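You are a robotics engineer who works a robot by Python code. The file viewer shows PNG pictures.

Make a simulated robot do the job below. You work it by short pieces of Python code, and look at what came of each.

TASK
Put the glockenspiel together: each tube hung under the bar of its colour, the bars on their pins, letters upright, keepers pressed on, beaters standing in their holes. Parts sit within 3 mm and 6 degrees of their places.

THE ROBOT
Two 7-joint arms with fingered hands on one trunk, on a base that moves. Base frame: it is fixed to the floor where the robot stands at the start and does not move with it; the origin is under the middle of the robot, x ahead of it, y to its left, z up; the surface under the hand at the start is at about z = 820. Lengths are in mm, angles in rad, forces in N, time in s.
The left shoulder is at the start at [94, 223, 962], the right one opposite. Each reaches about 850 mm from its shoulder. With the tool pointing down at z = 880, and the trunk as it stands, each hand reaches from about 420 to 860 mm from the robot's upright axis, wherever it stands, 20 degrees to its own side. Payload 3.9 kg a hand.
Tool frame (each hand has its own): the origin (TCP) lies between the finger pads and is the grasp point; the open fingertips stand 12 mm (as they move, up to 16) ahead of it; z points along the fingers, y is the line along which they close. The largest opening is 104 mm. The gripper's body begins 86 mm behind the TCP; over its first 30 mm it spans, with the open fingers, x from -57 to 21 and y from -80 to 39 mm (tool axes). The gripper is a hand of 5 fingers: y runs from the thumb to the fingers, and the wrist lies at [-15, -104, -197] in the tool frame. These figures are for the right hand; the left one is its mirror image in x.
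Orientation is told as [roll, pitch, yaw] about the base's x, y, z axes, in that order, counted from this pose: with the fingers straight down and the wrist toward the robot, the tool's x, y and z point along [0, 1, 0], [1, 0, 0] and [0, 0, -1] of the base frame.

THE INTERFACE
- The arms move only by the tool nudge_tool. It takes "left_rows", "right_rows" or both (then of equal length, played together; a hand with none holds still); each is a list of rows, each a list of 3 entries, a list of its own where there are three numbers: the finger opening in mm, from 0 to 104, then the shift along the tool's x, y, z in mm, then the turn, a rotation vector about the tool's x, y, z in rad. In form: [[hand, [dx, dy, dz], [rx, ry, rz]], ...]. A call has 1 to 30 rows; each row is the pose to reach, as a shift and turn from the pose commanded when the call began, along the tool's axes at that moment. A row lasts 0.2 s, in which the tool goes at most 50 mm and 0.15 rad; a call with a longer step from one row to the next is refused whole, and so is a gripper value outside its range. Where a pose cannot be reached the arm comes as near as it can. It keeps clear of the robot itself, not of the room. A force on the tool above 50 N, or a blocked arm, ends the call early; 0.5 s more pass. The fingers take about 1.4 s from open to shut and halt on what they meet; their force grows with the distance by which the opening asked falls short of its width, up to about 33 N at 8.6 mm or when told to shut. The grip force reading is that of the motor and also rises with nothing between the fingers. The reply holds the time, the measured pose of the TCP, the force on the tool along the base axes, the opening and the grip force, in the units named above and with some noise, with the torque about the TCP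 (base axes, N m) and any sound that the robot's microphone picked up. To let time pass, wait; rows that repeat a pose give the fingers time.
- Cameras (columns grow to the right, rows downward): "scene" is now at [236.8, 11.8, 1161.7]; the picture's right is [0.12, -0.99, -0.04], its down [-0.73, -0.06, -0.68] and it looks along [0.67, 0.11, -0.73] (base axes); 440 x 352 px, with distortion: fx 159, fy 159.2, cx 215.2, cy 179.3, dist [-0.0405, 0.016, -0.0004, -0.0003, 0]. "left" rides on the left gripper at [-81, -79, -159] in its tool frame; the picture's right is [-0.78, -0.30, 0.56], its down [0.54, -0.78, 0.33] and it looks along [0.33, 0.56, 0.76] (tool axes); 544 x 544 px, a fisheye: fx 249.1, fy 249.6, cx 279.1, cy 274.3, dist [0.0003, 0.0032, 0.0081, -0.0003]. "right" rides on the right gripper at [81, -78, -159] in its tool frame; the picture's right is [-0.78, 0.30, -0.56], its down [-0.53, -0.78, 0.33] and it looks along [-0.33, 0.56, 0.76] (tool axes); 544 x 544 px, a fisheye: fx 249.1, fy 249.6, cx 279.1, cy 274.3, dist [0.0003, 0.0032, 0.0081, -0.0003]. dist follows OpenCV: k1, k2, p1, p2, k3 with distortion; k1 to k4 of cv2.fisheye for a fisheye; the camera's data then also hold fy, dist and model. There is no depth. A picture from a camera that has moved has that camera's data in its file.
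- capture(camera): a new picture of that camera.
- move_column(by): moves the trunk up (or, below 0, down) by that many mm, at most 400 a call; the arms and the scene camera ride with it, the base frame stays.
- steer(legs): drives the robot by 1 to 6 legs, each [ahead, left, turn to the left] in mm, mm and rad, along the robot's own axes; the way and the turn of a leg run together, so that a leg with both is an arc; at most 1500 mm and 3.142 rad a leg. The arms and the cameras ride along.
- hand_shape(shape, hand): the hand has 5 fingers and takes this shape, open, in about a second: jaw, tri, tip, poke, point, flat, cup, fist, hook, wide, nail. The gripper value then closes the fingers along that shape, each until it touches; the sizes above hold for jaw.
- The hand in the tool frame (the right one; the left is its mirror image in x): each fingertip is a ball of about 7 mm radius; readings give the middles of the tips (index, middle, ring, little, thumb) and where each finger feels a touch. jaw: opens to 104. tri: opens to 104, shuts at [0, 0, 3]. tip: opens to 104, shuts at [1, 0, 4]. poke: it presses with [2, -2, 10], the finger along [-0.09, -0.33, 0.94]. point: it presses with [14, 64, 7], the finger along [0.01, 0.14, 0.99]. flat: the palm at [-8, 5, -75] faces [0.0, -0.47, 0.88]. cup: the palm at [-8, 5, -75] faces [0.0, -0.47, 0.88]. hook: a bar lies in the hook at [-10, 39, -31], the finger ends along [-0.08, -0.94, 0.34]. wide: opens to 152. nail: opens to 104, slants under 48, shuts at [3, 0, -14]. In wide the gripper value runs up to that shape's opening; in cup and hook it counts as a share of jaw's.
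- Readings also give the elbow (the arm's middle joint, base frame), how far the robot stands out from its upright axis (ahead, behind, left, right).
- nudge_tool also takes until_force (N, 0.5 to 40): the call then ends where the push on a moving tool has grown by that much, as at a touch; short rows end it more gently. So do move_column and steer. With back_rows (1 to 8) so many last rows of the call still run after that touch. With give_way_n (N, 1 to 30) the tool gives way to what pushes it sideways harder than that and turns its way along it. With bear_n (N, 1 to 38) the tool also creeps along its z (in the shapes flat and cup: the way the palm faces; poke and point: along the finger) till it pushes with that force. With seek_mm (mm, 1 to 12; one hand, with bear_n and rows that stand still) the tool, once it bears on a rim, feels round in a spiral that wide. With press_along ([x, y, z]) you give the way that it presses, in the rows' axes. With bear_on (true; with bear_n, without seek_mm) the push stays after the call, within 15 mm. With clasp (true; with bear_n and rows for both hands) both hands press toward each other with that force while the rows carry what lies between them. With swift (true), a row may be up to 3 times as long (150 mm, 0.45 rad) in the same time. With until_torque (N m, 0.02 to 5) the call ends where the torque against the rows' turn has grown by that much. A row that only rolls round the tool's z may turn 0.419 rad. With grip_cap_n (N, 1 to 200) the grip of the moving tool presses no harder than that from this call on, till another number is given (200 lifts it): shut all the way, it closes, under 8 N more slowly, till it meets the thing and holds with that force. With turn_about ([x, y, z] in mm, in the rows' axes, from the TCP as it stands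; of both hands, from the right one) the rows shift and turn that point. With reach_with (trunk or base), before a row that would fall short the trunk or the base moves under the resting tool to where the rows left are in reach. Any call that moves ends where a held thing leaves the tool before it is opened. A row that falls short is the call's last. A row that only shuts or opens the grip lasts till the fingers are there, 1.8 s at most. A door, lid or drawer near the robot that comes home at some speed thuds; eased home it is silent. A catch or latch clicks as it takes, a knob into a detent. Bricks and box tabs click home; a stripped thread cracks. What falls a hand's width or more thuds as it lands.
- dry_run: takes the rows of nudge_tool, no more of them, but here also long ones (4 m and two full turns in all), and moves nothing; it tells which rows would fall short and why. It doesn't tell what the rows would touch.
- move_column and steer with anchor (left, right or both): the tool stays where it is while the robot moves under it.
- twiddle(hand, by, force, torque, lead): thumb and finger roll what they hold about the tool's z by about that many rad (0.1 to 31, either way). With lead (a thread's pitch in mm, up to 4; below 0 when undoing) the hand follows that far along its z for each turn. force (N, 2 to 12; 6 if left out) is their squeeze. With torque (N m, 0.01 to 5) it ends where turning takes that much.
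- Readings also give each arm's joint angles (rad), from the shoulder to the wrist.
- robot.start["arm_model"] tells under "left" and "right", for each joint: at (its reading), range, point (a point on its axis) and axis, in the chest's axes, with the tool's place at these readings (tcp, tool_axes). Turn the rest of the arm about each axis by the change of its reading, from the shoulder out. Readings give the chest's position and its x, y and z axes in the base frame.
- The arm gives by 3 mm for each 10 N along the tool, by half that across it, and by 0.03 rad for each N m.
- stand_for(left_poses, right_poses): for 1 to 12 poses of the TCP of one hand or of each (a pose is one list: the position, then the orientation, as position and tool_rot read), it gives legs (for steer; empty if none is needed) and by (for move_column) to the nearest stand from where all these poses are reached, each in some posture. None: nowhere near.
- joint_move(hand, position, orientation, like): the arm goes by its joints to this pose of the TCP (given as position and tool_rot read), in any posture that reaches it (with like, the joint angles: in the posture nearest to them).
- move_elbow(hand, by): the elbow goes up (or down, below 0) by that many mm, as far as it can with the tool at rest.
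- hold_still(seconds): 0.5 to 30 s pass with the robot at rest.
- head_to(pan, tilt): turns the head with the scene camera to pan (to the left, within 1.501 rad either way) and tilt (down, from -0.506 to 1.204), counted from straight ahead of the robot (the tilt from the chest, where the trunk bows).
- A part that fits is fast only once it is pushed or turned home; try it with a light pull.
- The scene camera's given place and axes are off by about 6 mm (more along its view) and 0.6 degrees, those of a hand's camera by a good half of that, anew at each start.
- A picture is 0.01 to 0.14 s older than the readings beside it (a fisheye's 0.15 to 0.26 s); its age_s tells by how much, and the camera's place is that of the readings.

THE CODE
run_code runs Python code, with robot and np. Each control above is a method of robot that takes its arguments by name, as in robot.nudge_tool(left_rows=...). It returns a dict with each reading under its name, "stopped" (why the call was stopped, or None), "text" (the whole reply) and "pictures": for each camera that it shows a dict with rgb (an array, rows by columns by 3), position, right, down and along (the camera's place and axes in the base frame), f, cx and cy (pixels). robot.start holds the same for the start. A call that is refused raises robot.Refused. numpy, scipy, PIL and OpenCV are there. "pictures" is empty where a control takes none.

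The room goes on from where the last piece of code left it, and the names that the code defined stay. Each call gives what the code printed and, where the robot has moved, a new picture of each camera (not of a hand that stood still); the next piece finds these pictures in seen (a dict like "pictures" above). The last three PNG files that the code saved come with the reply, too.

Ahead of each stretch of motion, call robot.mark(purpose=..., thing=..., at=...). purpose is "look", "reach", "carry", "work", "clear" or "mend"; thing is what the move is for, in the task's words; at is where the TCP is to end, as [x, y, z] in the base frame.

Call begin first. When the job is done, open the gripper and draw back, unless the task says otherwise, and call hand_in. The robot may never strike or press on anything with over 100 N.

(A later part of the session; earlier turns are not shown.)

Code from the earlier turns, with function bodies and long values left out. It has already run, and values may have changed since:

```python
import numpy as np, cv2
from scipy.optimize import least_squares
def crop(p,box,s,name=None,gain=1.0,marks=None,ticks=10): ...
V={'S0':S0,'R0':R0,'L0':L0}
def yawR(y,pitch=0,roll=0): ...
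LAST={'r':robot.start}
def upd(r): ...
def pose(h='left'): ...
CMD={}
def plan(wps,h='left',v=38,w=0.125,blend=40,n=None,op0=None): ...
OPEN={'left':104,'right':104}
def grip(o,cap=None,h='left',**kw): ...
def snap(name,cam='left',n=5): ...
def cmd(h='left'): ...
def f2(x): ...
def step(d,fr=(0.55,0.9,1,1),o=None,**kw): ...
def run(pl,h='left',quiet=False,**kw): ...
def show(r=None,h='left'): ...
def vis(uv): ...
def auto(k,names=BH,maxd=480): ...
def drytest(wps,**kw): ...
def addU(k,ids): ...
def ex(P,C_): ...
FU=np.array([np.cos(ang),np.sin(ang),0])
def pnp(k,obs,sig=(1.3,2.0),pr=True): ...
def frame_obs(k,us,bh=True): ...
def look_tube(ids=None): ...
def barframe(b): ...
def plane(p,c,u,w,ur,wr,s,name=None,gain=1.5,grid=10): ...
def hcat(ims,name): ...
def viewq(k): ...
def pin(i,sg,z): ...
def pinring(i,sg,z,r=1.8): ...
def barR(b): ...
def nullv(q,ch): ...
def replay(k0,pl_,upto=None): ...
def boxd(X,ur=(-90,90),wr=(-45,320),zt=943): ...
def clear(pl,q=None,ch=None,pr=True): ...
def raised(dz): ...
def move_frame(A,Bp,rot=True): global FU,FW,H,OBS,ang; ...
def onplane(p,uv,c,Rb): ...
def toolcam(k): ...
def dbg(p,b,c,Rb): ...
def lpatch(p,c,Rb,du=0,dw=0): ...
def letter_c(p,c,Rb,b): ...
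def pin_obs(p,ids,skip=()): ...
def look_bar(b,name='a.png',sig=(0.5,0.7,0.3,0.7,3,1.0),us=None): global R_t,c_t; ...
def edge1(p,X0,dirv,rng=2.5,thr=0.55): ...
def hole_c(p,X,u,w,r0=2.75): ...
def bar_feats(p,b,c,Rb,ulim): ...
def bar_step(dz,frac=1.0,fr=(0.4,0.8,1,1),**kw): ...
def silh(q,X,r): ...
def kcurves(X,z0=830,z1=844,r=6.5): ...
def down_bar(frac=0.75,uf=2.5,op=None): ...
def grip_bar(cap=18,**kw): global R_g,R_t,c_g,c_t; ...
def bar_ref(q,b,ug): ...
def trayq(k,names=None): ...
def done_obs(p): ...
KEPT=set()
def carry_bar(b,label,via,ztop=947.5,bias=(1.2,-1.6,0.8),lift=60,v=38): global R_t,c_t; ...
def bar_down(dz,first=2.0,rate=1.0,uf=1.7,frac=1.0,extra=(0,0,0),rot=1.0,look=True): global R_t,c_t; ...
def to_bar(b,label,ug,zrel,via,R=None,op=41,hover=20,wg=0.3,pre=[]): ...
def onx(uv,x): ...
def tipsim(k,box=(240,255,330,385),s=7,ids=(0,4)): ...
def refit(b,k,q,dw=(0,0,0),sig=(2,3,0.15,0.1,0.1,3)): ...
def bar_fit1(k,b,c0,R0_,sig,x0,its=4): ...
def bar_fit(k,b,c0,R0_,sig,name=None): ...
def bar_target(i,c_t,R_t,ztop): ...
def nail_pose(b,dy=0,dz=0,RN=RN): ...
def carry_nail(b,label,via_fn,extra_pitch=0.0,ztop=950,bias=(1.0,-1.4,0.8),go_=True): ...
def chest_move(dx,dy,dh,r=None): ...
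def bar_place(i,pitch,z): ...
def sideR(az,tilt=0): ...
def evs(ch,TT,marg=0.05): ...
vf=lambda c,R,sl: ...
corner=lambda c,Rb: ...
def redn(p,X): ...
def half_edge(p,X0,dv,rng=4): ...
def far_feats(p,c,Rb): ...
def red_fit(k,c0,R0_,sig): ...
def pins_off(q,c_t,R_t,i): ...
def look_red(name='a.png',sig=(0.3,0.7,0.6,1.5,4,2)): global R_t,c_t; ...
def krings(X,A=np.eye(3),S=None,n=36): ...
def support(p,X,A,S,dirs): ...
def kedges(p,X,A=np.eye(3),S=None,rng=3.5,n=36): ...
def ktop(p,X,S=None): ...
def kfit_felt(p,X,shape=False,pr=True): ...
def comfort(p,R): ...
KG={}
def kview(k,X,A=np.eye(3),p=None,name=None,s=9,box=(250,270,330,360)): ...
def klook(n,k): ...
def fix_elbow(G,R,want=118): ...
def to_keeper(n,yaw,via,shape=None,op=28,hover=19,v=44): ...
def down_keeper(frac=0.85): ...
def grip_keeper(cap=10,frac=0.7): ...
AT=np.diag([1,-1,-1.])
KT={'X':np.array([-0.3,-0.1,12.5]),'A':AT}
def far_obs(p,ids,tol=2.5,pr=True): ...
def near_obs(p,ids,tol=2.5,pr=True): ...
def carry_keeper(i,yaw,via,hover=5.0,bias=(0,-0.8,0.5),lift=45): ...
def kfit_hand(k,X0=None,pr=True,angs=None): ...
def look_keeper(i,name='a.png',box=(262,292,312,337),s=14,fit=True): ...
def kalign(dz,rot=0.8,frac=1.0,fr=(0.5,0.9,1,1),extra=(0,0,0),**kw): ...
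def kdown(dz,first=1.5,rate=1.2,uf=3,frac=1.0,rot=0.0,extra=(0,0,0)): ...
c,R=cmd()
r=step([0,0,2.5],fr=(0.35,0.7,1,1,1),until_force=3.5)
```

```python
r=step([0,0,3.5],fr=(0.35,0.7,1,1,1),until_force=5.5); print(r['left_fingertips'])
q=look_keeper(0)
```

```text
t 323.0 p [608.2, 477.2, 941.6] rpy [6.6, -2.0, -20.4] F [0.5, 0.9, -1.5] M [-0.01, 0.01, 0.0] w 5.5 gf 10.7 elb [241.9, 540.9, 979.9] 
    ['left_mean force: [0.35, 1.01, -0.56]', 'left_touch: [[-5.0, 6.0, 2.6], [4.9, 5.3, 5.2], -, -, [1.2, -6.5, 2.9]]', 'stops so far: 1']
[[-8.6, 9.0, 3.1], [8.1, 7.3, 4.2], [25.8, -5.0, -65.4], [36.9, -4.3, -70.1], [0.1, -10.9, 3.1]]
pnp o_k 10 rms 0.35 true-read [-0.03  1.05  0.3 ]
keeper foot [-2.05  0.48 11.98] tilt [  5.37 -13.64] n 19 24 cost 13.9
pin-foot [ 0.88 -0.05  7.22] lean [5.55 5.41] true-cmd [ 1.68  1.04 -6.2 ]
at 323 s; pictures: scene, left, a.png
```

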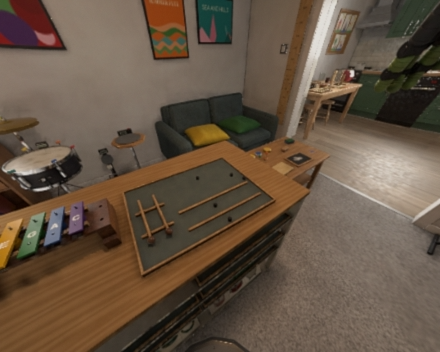

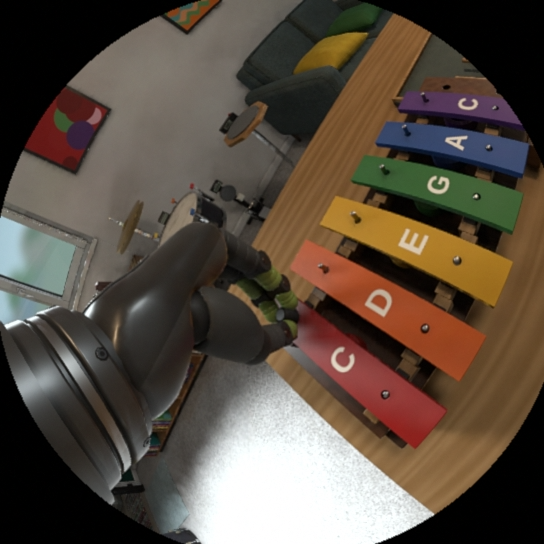

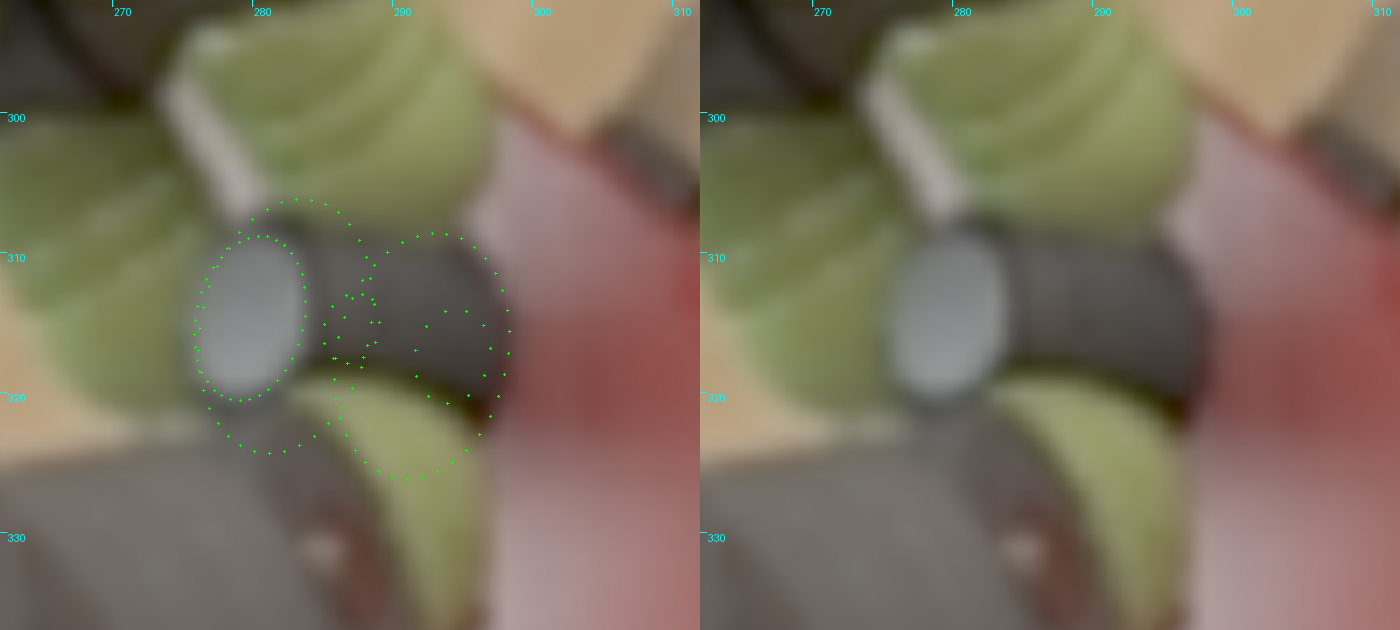

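```python
CMD['left']=(pose()[0]-[1.0,0,0],cmd()[1])
r=kdown(4.2,first=1.2,rate=1.0,frac=0.3,uf=3,rot=0.3); q=look_keeper(0)
robot.mark(purpose='clear',thing='keeper',at=[606,478,985])
r=grip(26,200); print(r['left_fingertips']); snap('k_rel'); q=look_keeper(0,name='b.png')
```

```text
t 324.8 p [606.5, 477.0, 938.5] rpy [8.4, -3.2, -20.5] F [1.0, 2.2, -0.3] M [0.07, 0.0, 0.0] w 4.6 gf 12.5 elb [236.5, 542.6, 978.1] STOP: stopped in row 5 (left hand): the force on the tool changed by as much as was asked; the commanded pose now li
    ['left_touch: [[-5.3, 6.9, 2.5], [5.1, 4.2, 5.9], -, -, [-0.9, -6.3, 4.1]]', 'stops so far: 1']
pnp o_k 10 rms 0.24 true-read [1.32 0.64 0.61]
keeper foot [-1.83  0.84 12.02] tilt [  4.44 -12.42] n 22 24 cost 20.6
pin-foot [0.46 0.21 9.98] lean [2.56 3.37] true-cmd [0.71 0.8  0.61]
t 326.3 p [607.8, 477.2, 940.1] rpy [8.4, -3.2, -20.4] F [-0.1, -0.7, 2.0] M [-0.01, 0.02, 0.0] w 31.1 gf 0.1 elb [237.3, 543.2, 979.8] 
    ['left_mean force: [0.09, 0.19, 1.34]', 'left_touch: [-, -, -, -, [-4.2, -28.4, 11.2]]', 'stops so far: 1']
[[-8.8, 20.3, 4.3], [8.9, 20.2, 4.2], [26.2, -6.0, -56.4], [36.0, -8.1, -62.6], [0.2, -25.2, 2.8]]
pnp o_k 10 rms 0.28 true-read [ 0.79 -0.04 -0.32]
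keeper foot [-1.73  0.93 12.08] tilt [ 1.38 -8.89] n 23 21 cost 11.5
pin-foot [-0.43  0.61  9.35] lean [-1.47  1.06] true-cmd [1.48 0.32 1.28]
at 326 s; pictures: scene, left, a.png, b.png
```

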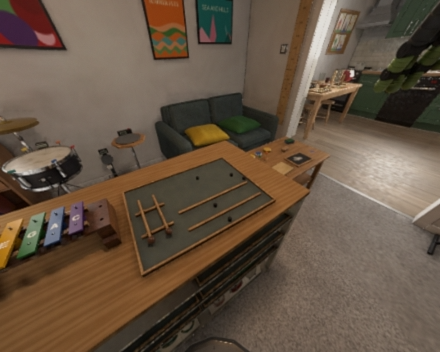

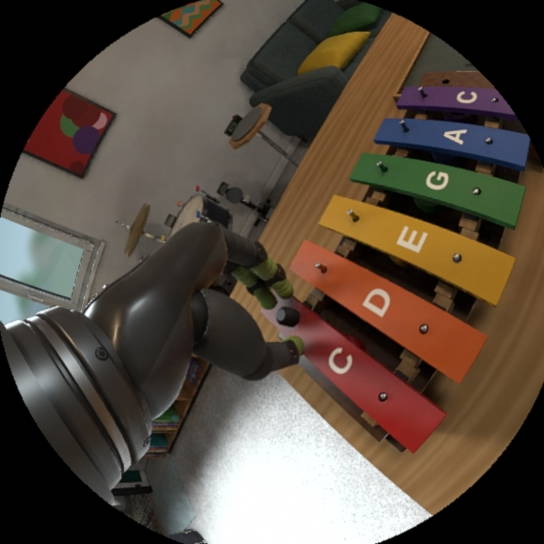

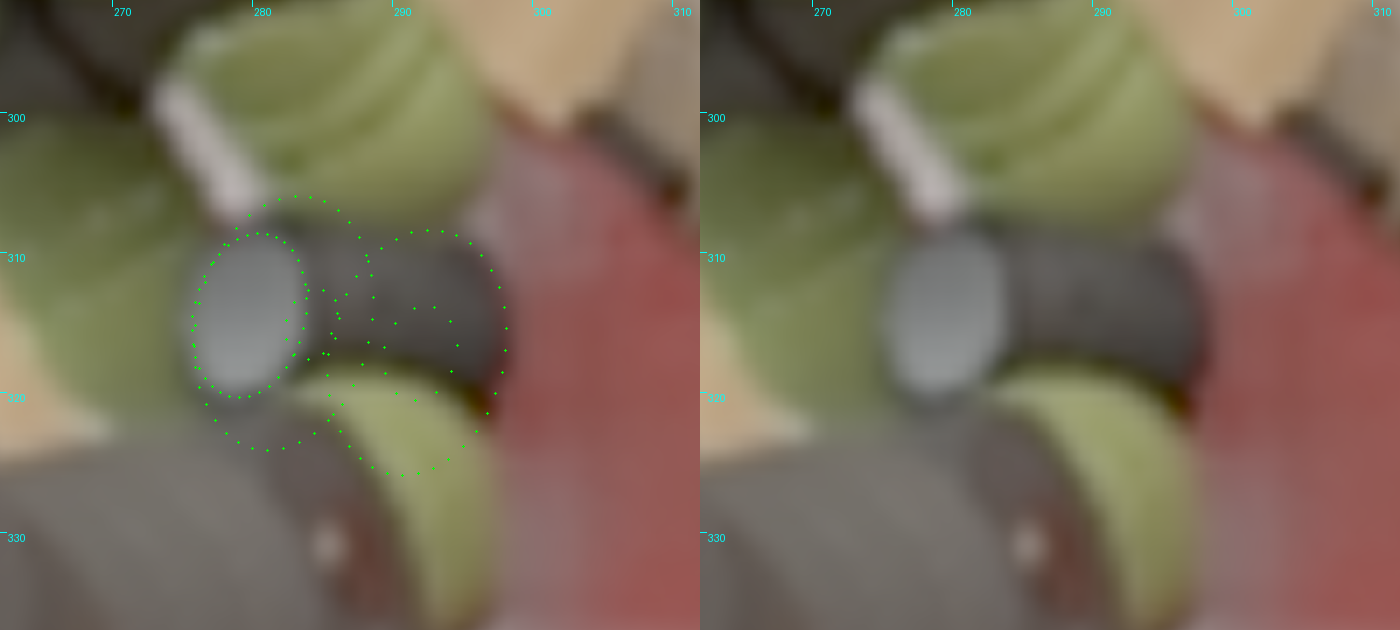

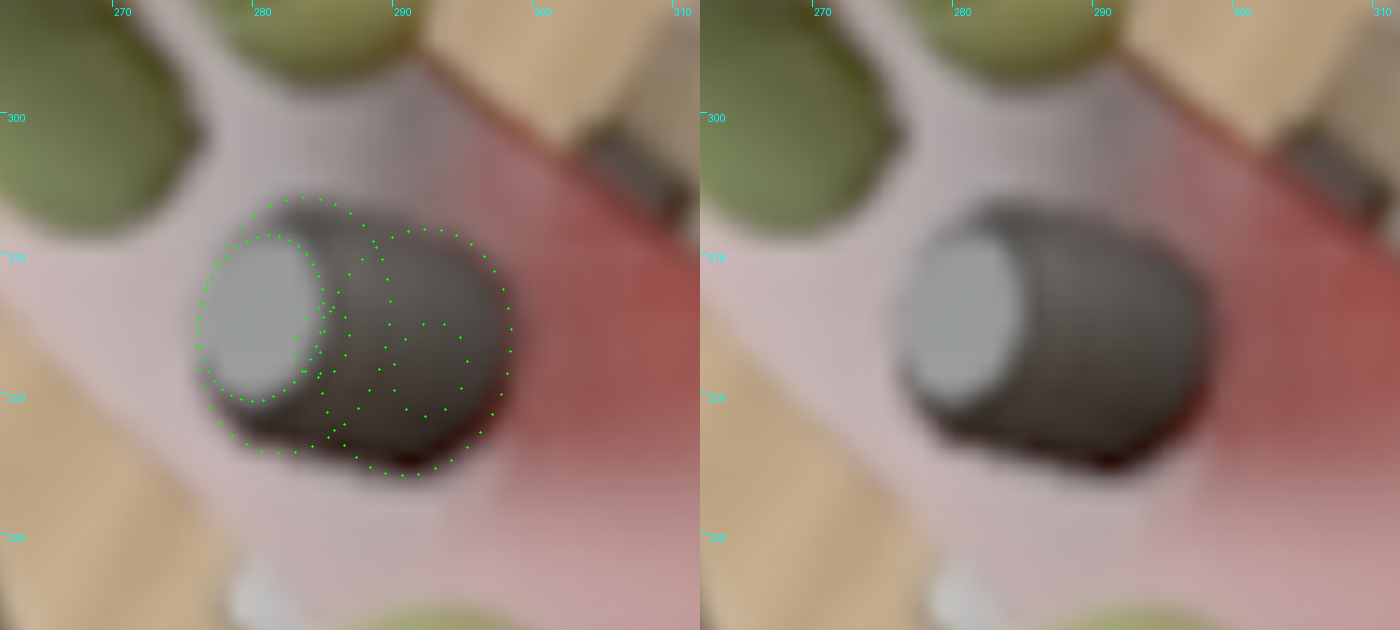

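```python
KEPT.add(0); CMD['left']=(pose()[0],cmd()[1]); OPEN['left']=28
c,R=cmd()
def up_via(): 
    c,R=cmd(); return [(c+[0,0,16],R,28),(c+[3,-10,42],R,28)]
to_keeper('k2',-20,up_via()+[(np.array([670,130,975.]),yawR(-20),28)])
```

```text
21
elbow clearance (127, array([ 515.,  167., 1072.]), array([ 714., -165.,  842.])) min z 982 ik err 0.0 end q [1.81, 0.42, -1.76, 1.16, 1.13, -1.1, 1.1] [ 515.  167. 1072.]
dry: every row is in reach
left fingertips at the last pose, as now bent (base frame): [[726.0, -180.0, 837.0], [733.0, -164.0, 837.0], [714.0, -140.0, 898.0], [716.0, -129.0, 904.0], [687.0, -157.0, 839.0]]
t 331.5 p [711.4, -166.8, 861.2] rpy [-0.1, -0.1, -20.2] F [0.3, -0.1, -0.7] M [0.0, 0.02, 0.0] w 26.9 gf 0.0 elb [517.8, 169.0, 1081.5] 
    ['stops so far: 1']
[[-9.3, 21.6, 4.2], [9.2, 21.1, 4.2], [25.2, -6.5, -55.6], [36.2, -7.5, -62.0], [0.1, -22.5, 2.8]]
[ 714.76 -166.66  829.8 ] med res 0.27 
keeper in tool [ 1.33  3.04 32.2 ] true-read [0.04 1.56 0.  ] read-cmd [-1.7  -0.92  0.3 ]
at 332 s; pictures: scene, left, a.png
```

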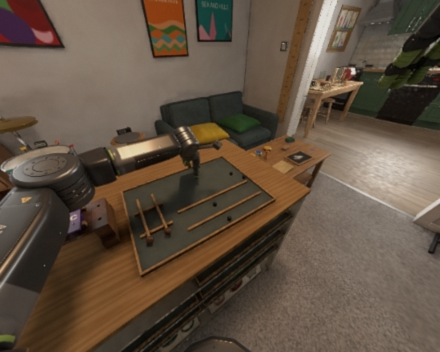

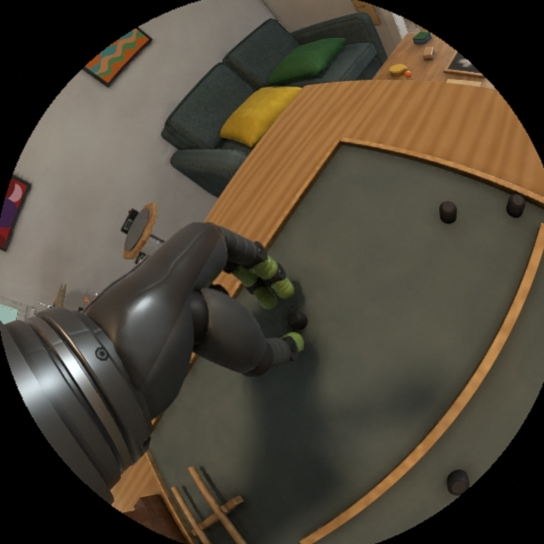

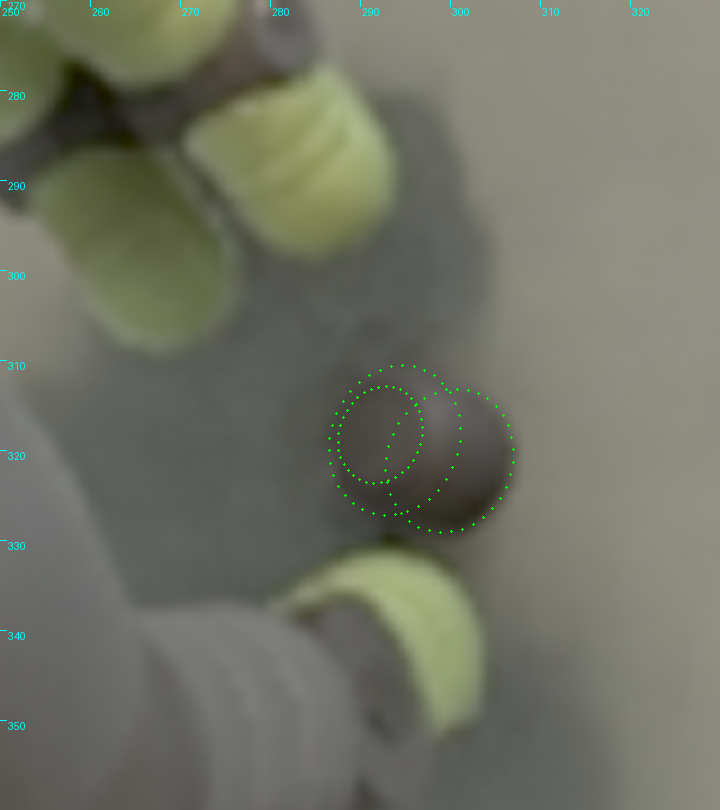

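```python
KOFF=np.array([-0.2,1.0,12.6])
def down_keeper(frac=0.85):
    c,R=cmd(); d=R@(KG['t']-KOFF+[0,0,0.4]); op=OPEN['left']
    r=run([(c+d*[frac*min(1,2*f),frac*min(1,2*f),f],R,op) for f in (0.2,0.48,0.74,0.92,1,1)],until_force=2.5)
    return klook(KG['n'],'kd_'+KG['n'])
def grip_keeper(cap=8,frac=0.7):
    c,R=cmd(); d=R@((KG['t']-KOFF)*[frac,frac,1])
    if np.linalg.norm(d)>0.9: run([(c+d,R,OPEN['left']-4)],quiet=True,grip_cap_n=cap)
    r=grip(0,cap); print(r['left_fingertips']); k='kg_'+KG['n']; snap(k); hcat([kview(k,KOFF,AT),crop(toolcam(k),(250,270,330,360),9,None,2.0)],'b.png')
    KT.update(X=np.array([-1.0,1.2,12.3]),A=AT); return r
def held3(r):
    t=[l for l in r['text'].split('\n') if l.startswith('left_touch')]; return bool(t) and t[0].count('[')>=4
t=down_keeper()
if np.abs(t-KOFF).max()<2.5:
    r=grip_keeper()
    if held3(r): q=carry_keeper(1,-20,[(np.array([668,125,975.]),yawR(-20),0)],hover=3.5,bias=(-1.2,-1.0,0))
```

```text
t 332.9 p [713.6, -165.6, 839.9] rpy [-0.1, -0.1, -20.2] F [0.1, 1.1, 0.8] M [-0.01, 0.04, -0.05] w 27.3 gf 0.1 elb [519.6, 172.9, 1068.3] 
    ['left_touch: [-, -, -, -, [-3.6, -25.0, 11.7]]', 'stops so far: 1']
[ 714.87 -168.    829.8 ] med res 0.32 
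keeper in tool [-1.8   2.   10.91] true-read [-0.07  2.9   0.  ] read-cmd [-1.58 -0.35 -1.  ]
t 335.4 p [713.1, -165.7, 842.2] rpy [-0.1, 0.0, -20.2] F [0.1, -0.7, -0.2] M [-0.03, 0.01, -0.03] w 6.5 gf 5.1 elb [520.0, 170.3, 1067.2] 
    ['left_mean force: [0.1, 0.03, 0.01]', 'left_touch: [[-5.6, 0.2, 2.3], [5.0, 3.4, 3.1], -, -, [-0.4, -10.0, 4.0]]', 'stops so far: 1']
[[-9.2, 3.2, 3.0], [8.6, 7.4, 3.9], [25.7, -6.6, -59.0], [35.9, -7.6, -64.1], [-0.4, -16.7, 2.9]]
21
elbow clearance (127, array([ 518.,  166., 1070.]), array([ 715., -167.,  848.])) min z 985 ik err 0.0 end q [2.27, 2.03, -1.57, 1.81, 1.47, -1.45, -0.04] [261. 540. 985.]
dry: every row is in reach
left fingertips at the last pose, as now bent (base frame): [[611.0, 421.0, 931.0], [620.0, 437.0, 931.0], [613.0, 457.0, 994.0], [615.0, 468.0, 1000.0], [595.0, 437.0, 932.0]]
t 340.7 p [612.1, 430.9, 950.3] rpy [-0.2, -0.1, -20.2] F [0.1, 0.3, 0.3] M [-0.01, 0.01, -0.05] w 5.9 gf 5.4 elb [270.6, 544.7, 993.3] 
    ['left_touch: [[-5.8, -0.1, 2.9], [5.5, 3.9, 4.4], -, -, [0.2, -9.5, 3.9]]', 'stops so far: 1']
[[-8.9, 3.2, 3.4], [9.3, 5.5, 3.7], [25.1, -3.6, -64.6], [37.4, -4.9, -70.2], [-0.2, -16.1, 3.1]]
pnp o_k 10 rms 0.23 true-read [-0.3   0.01  0.58]
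keeper foot [-2.15  5.   11.62] tilt [-22.39  -3.28] n 16 14 cost 15.6
pin-foot [-2.27  3.32 -2.27] lean [-19.4   10.64] true-cmd [ 0.19  0.09 -1.92]
at 341 s; pictures: scene, left, t.png, b.png, a.png
```

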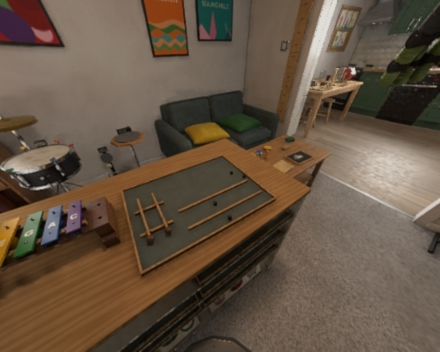

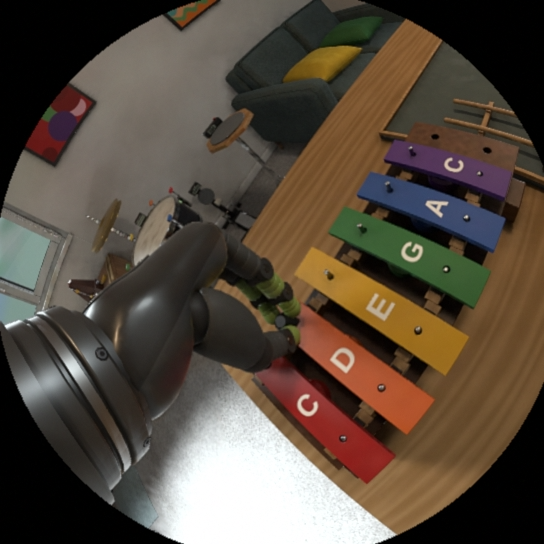

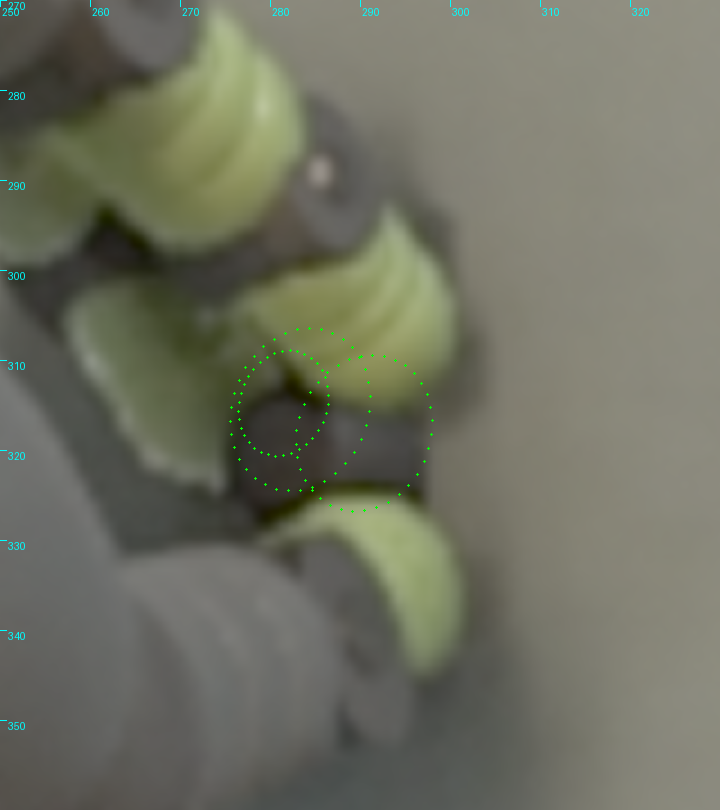

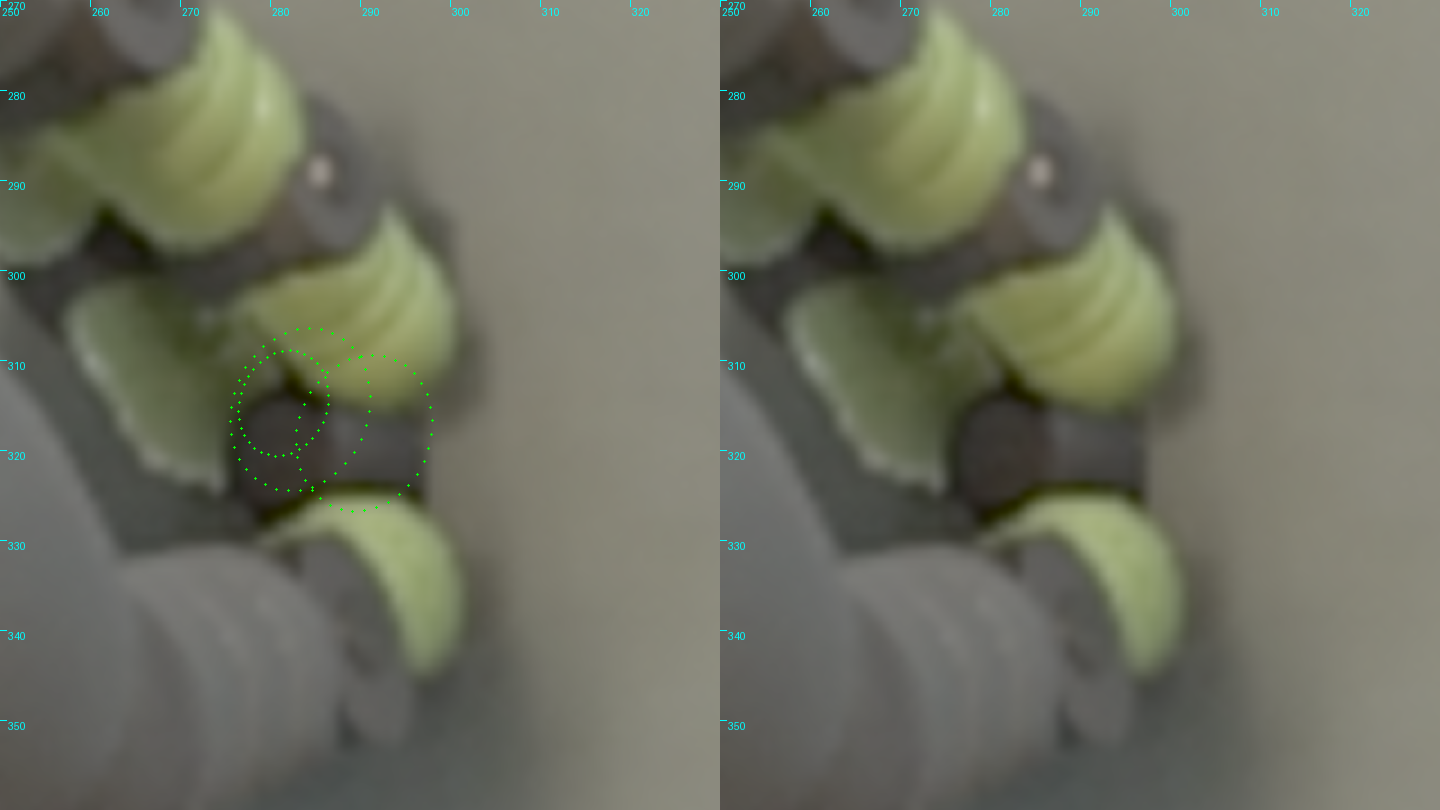

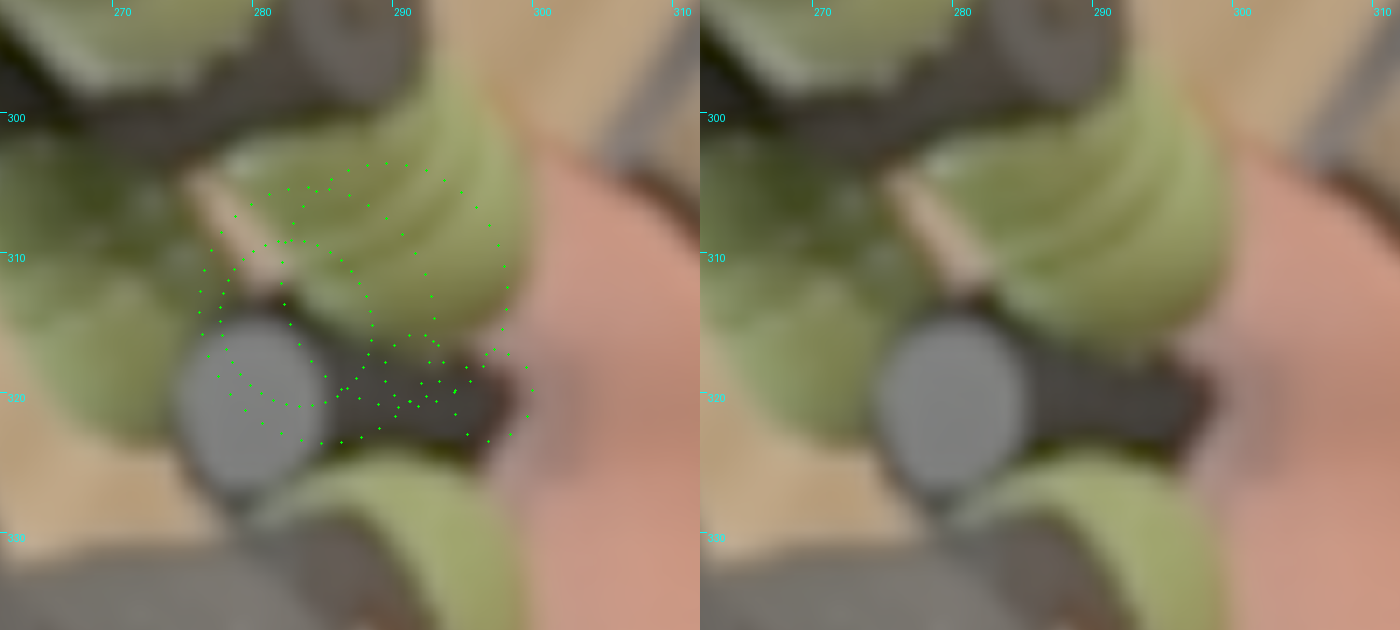

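```python
import re
def touches(r):
    t=[l for l in r['text'].split('\n') if l.startswith('left_touch')]
    return np.array([[float(v) for v in m.split(',')] for m in re.findall(r'\[([-\d\., ]+\d)\]',t[0])]) if t else np.zeros((0,3))
def touch_centre(r):
    T_=touches(r)[:,:2]; s=least_squares(lambda x:np.linalg.norm(T_-x,axis=1)-6.9,T_.mean(0)); return s.x
tc=touch_centre(LAST['r']); print(tc)
KT['X0']=np.array([tc[0]-0.5,tc[1]-0.4,12.3])
q=look_keeper(1)
kfit_hand('o_k',KT['X0'],angs=[-20,-12,-4,4,12,20,28]+list(range(150,280,10)))
F=q['P']+q['R']@KT['X']; print(pin(1,1,937)+0.3*FU-F)
```

```text
[ 1.09 -2.12]
pnp o_k 10 rms 0.23 true-read [-0.31  0.02  0.58]
keeper foot [ 2.82 -2.66 12.28] tilt [-0.47  1.31] n 22 24 cost 16.1
pin-foot [ 3.22 -4.   -1.59] lean [-0.91 -0.93] true-cmd [ 0.19  0.1  -1.92]
keeper foot [ 1.84 -2.34 12.02] tilt [-2.62 -2.15] n 20 24 cost 12.5
[ 3.26 -2.97 -1.86]
at 341 s; pictures: a.png
```

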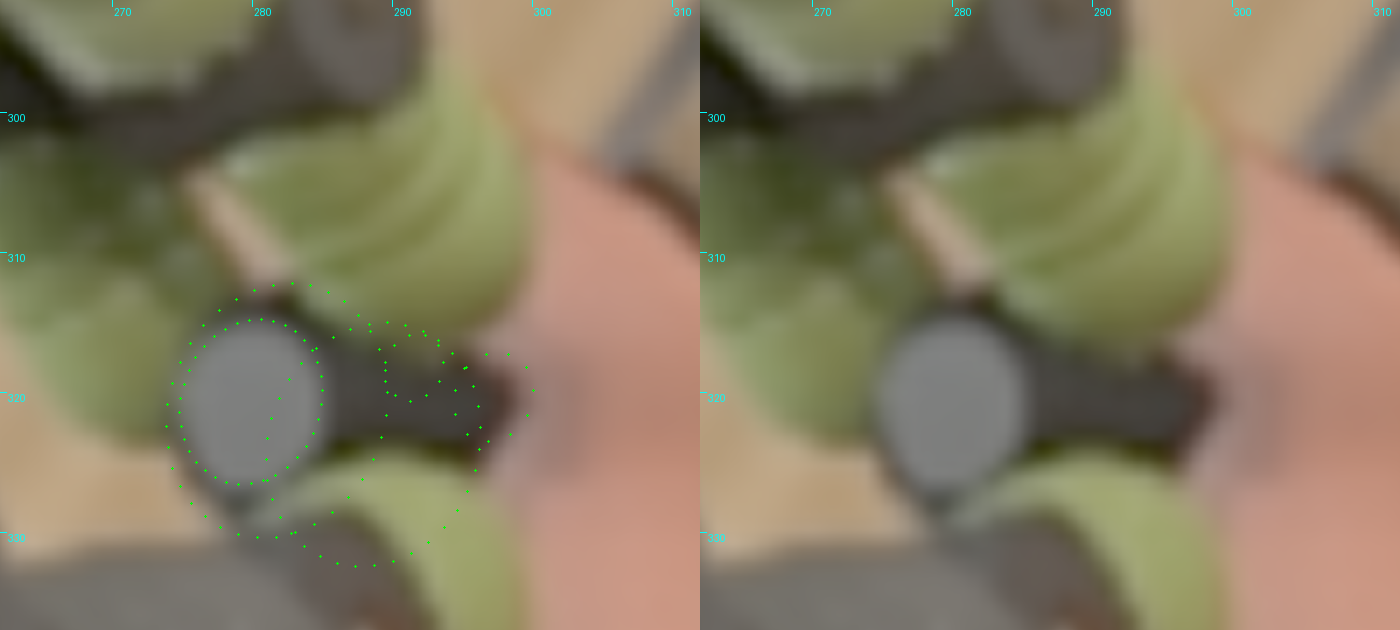

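```python
KT.update(X=np.array([2.2,-2.5,12.3]),A=AT); KT['X0']=KT['X'].copy(); F=q['P']+q['R']@KT['X']; KG.update(off=pin(1,1,937)+0.3*FU-F,ax=np.array([0,0,1.])); print(KG['off'])
r=kalign(-0.5,rot=0,frac=0.95,fr=(0.55,0.95,1,1),until_force=2); q=look_keeper(1)
```

```text
[ 3.28 -3.36 -1.58]
t 341.7 p [613.7, 427.2, 950.5] rpy [-0.2, -0.1, -20.2] F [-0.2, 0.0, 0.7] M [-0.04, 0.01, 0.0] w 5.9 gf 5.5 elb [266.6, 539.4, 995.1] 
    ['left_touch: [[-4.7, 0.8, 2.5], [6.3, 3.5, 3.6], -, -, [0.0, -9.9, 4.9]]', 'stops so far: 1']
pnp o_k 10 rms 0.19 true-read [1.44 1.41 1.01]
keeper foot [ 2.49 -2.91 12.1 ] tilt [-0.22  0.28] n 21 24 cost 13.3
pin-foot [ 0.21 -1.46 -2.39] lean [-0.36 -0.03] true-cmd [ 0.42  0.98 -1.79]
at 342 s; pictures: scene, left, a.png
```

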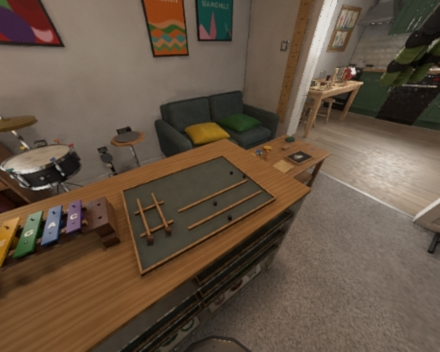

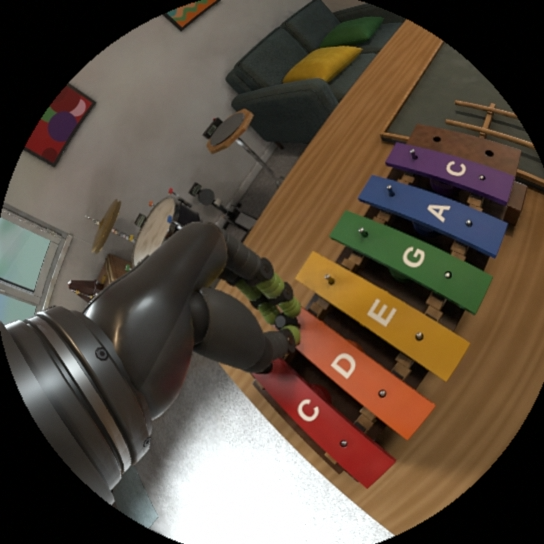

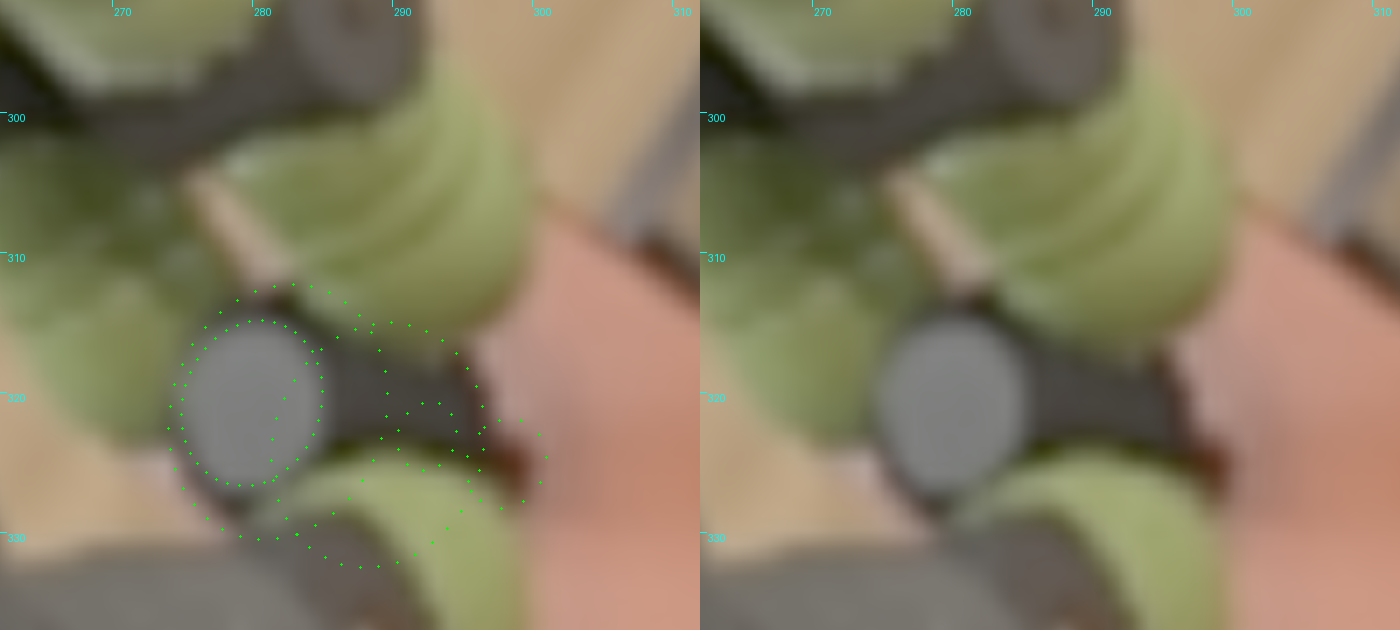

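```python
r=kdown(15,first=0.8,rate=1.25,frac=0.85,uf=3.5); print(r['left_fingertips']); q=look_keeper(1)
```

```text
t 343.7 p [612.3, 426.5, 948.2] rpy [-0.2, -0.1, -20.2] F [0.0, -0.8, 1.5] M [0.0, -0.02, -0.04] w 6.4 gf 8.1 elb [266.6, 541.6, 993.4] STOP: stopped in row 8 (left hand): the force on the tool changed by as much as was asked; the commanded pose now li
    ['left_touch: [[-3.4, -0.4, 2.4], [6.3, 3.5, 4.3], -, -, [0.7, -10.0, 3.9]]', 'stops so far: 1']
[[-8.1, 2.7, 3.2], [8.6, 8.0, 4.6], [25.1, -3.6, -64.6], [37.4, -4.9, -70.2], [1.3, -16.1, 2.8]]
pnp o_k 10 rms 0.31 true-read [ 2.31 -0.04  0.04]
keeper foot [ 3.56 -1.86 12.08] tilt [-2.38  1.5 ] n 21 24 cost 15.7
pin-foot [-0.61  0.05  0.86] lean [-2.8  -0.42] true-cmd [-0.29  0.07  0.04]
at 344 s; pictures: scene, left, a.png
```

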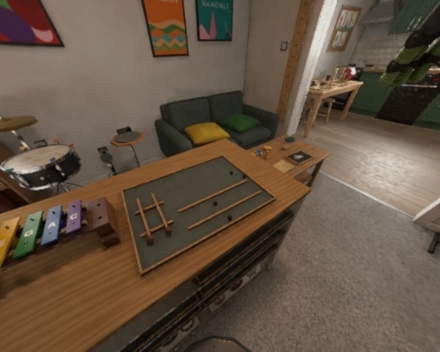

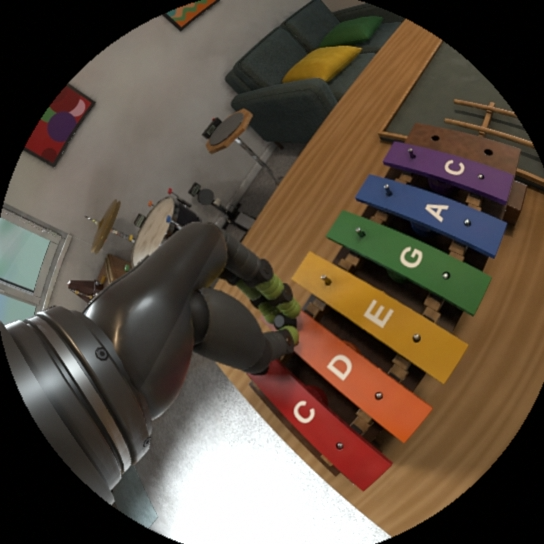

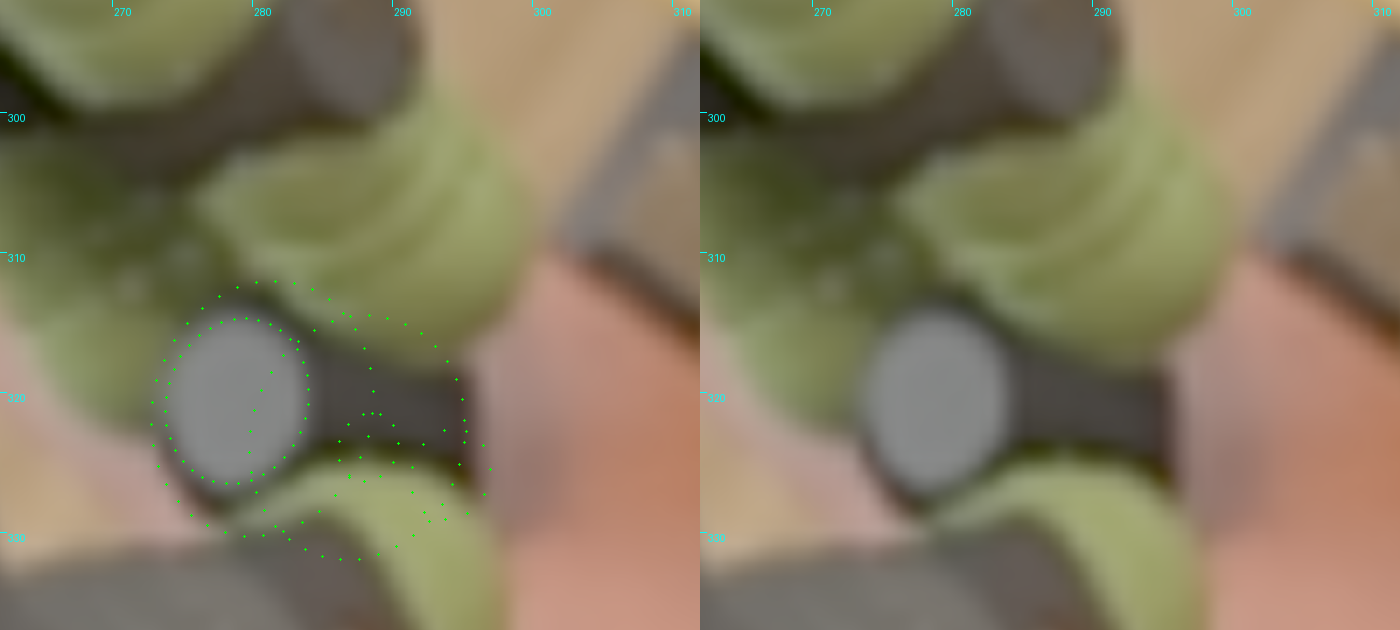

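```python
c,R=cmd(); KG['off']=R@np.array([1.0,0.4,0]); 
r=run([(c+KG['off']*0.7+[0,0,0.6],R,0),(c+KG['off']+[0,0,0.2],R,0)]+[(c+KG['off']-[0,0,z],R,0) for z in np.arange(0.8,12.5,1.25)],until_force=4.5); print(r['left_fingertips']); q=look_keeper(1)
```

```text
t 346.7 p [614.6, 426.6, 937.8] rpy [-0.2, -0.2, -20.3] F [-0.1, 0.5, 4.5] M [0.01, 0.01, -0.01] w 6.6 gf 8.2 elb [265.0, 542.5, 992.0] 
    ['left_touch: [[-4.3, -0.5, 2.5], [5.9, 3.5, 4.1], -, -, [-0.1, -9.9, 2.2]]', 'heard: snap', 'stops so far: 1']
[[-8.7, 3.1, 2.8], [8.6, 6.4, 3.1], [25.1, -3.6, -64.6], [37.4, -4.9, -70.2], [-0.6, -16.2, 2.0]]
pnp o_k 10 rms 0.27 true-read [1.3  0.86 0.84]
keeper foot [ 3.03 -1.76 11.84] tilt [-2.7   0.58] n 21 24 cost 15.0
pin-foot [-1.84 -0.42 10.22] lean [-2.87  0.56] true-cmd [0.29 0.27 2.49]
at 347 s; pictures: scene, left, a.png
```

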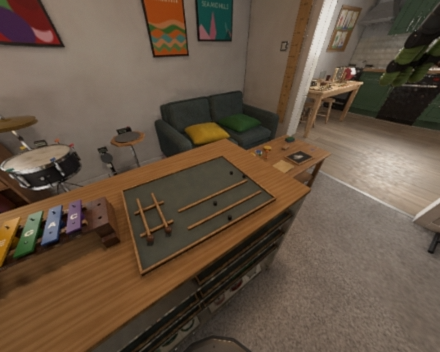

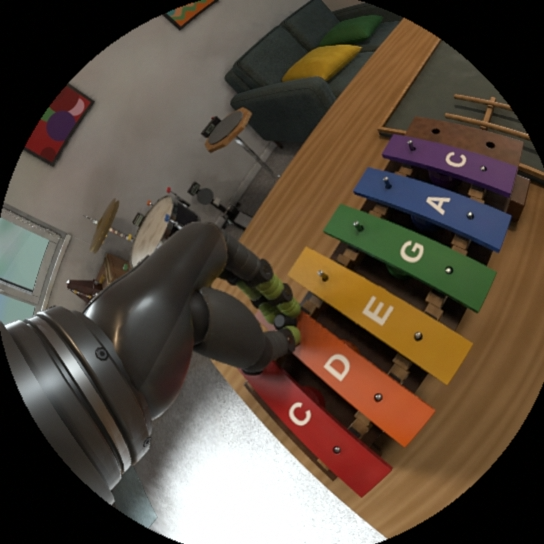

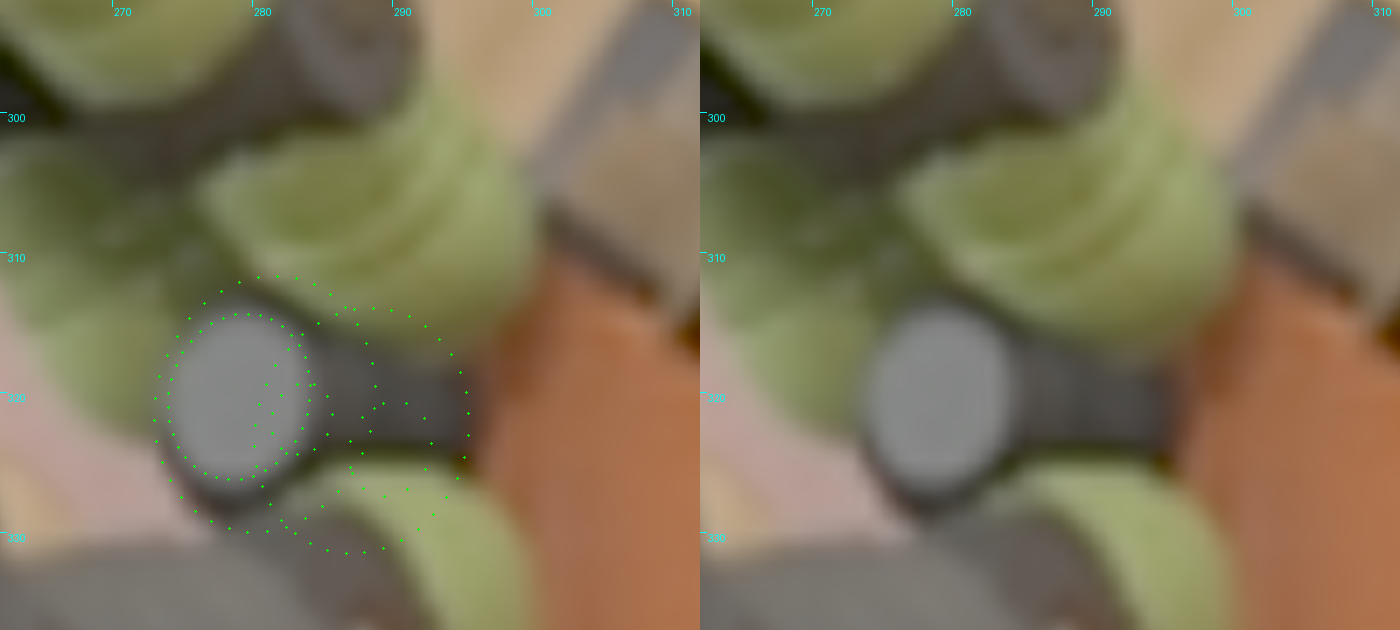

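```python
robot.mark(purpose='clear',thing='keeper',at=[614,427,958])
c,R=cmd(); r=run([(c+[0,0,2.2],R,0),(c+[0,0,2.2],R,27)],grip_cap_n=200); print(r['left_fingertips'])
KEPT.add(1)
def kfit_pin(q,i,z=926.0,free=False,pr=True):
    # keeper standing on pin i: foot and lean from its outline and top
    X=pin(i,1,z)+0.3*FU; k='tmp'; V[k]=V['o_k']; X0=q['R'].T@(X-q['P']); keep=dict(KT)
    Xt,At=kfit_hand('o_k',X0,pr=False,angs=list(range(-180,180,12))); KT.update(keep)
    Xw=q['P']+q['R']@Xt; ray_=(Xw-q['position']); ray_/=ray_[2]
    t=-((Xw-X)[:2]@ray_[:2])/(ray_[:2]@ray_[:2]); print('keeper',i,'foot-pin',(Xw-X).round(2),'on the pin axis z=%.2f'%(Xw[2]+t),'miss',((Xw+t*ray_)-X)[:2].round(2),'lean',np.degrees((q['R']@At[:,2])[:2]).round(1)); return Xw
q=look_keeper(1,fit=False); kfit_pin(q,1)
R=yawR(-20); G=pin(0,1,926.5)+0.3*FU-R@np.array([0,1.0,13.6])
robot.mark(purpose='mend',thing='keeper',at=G.round().tolist())
c,_=cmd(); e=q['P']-c
pl=plan([(c+[0,0,19],R,28),(G-e*[1,1,0]+[0,0,21],R,28),(G-e*[1,1,0]+[0,0,6],R,28)],blend=8,v=22)+[(G-e*[1,1,0]+[0,0,6],R,28)]
print(len(pl),[p[0].round().tolist() for p in pl])
r=run(pl,until_force=3); KEPT.discard(0); q=look_keeper(0,fit=False,name='b.png'); KEPT.add(0); Xw=kfit_pin(q,0); print(q['R'].T@(Xw-q['P']))
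```

```text
t 348.3 p [615.1, 426.4, 937.8] rpy [-0.2, -0.1, -20.2] F [-0.5, 0.8, -0.2] M [0.01, -0.01, -0.01] w 27.5 gf 0.1 elb [265.0, 542.5, 992.0] 
    ['stops so far: 1']
[[-8.7, 21.0, 3.5], [8.6, 20.3, 2.6], [24.7, -7.0, -56.1], [37.1, -8.0, -62.7], [-0.3, -21.7, 2.5]]
pnp o_k 10 rms 0.33 true-read [0.67 1.14 1.06]
pin-foot [-1.69 -0.49  9.99] lean [-2.8   0.56] true-cmd [0.16 0.34 0.51]
keeper 1 foot-pin [1.04 1.12 0.15] on the pin axis z=928.31 miss [-0.24  0.48] lean [0.8 0.5]
7 [[616.0, 427.0, 945.0], [615.0, 432.0, 957.0], [612.0, 450.0, 959.0], [610.0, 469.0, 960.0], [609.0, 477.0, 953.0], [609.0, 477.0, 946.0], [609.0, 477.0, 946.0]]
t 351.8 p [607.8, 477.0, 946.8] rpy [-0.2, -0.1, -20.2] F [-0.3, -0.1, 0.3] M [0.01, 0.0, 0.03] w 27.3 gf 0.0 elb [254.7, 543.5, 990.1] 
    ['stops so far: 1']
pnp o_k 10 rms 0.22 true-read [2.03 0.84 1.36]
pin-foot [ 0.44 -3.99  0.7 ] lean [-2.8   0.57] true-cmd [1.25 0.58 2.06]
keeper 0 foot-pin [0.84 0.13 0.1 ] on the pin axis z=927.40 miss [ 0.09 -0.21] lean [-0.2  0.3]
[-0.13  0.75 22.06]
at 352 s; pictures: scene, left, a.png, b.png
```

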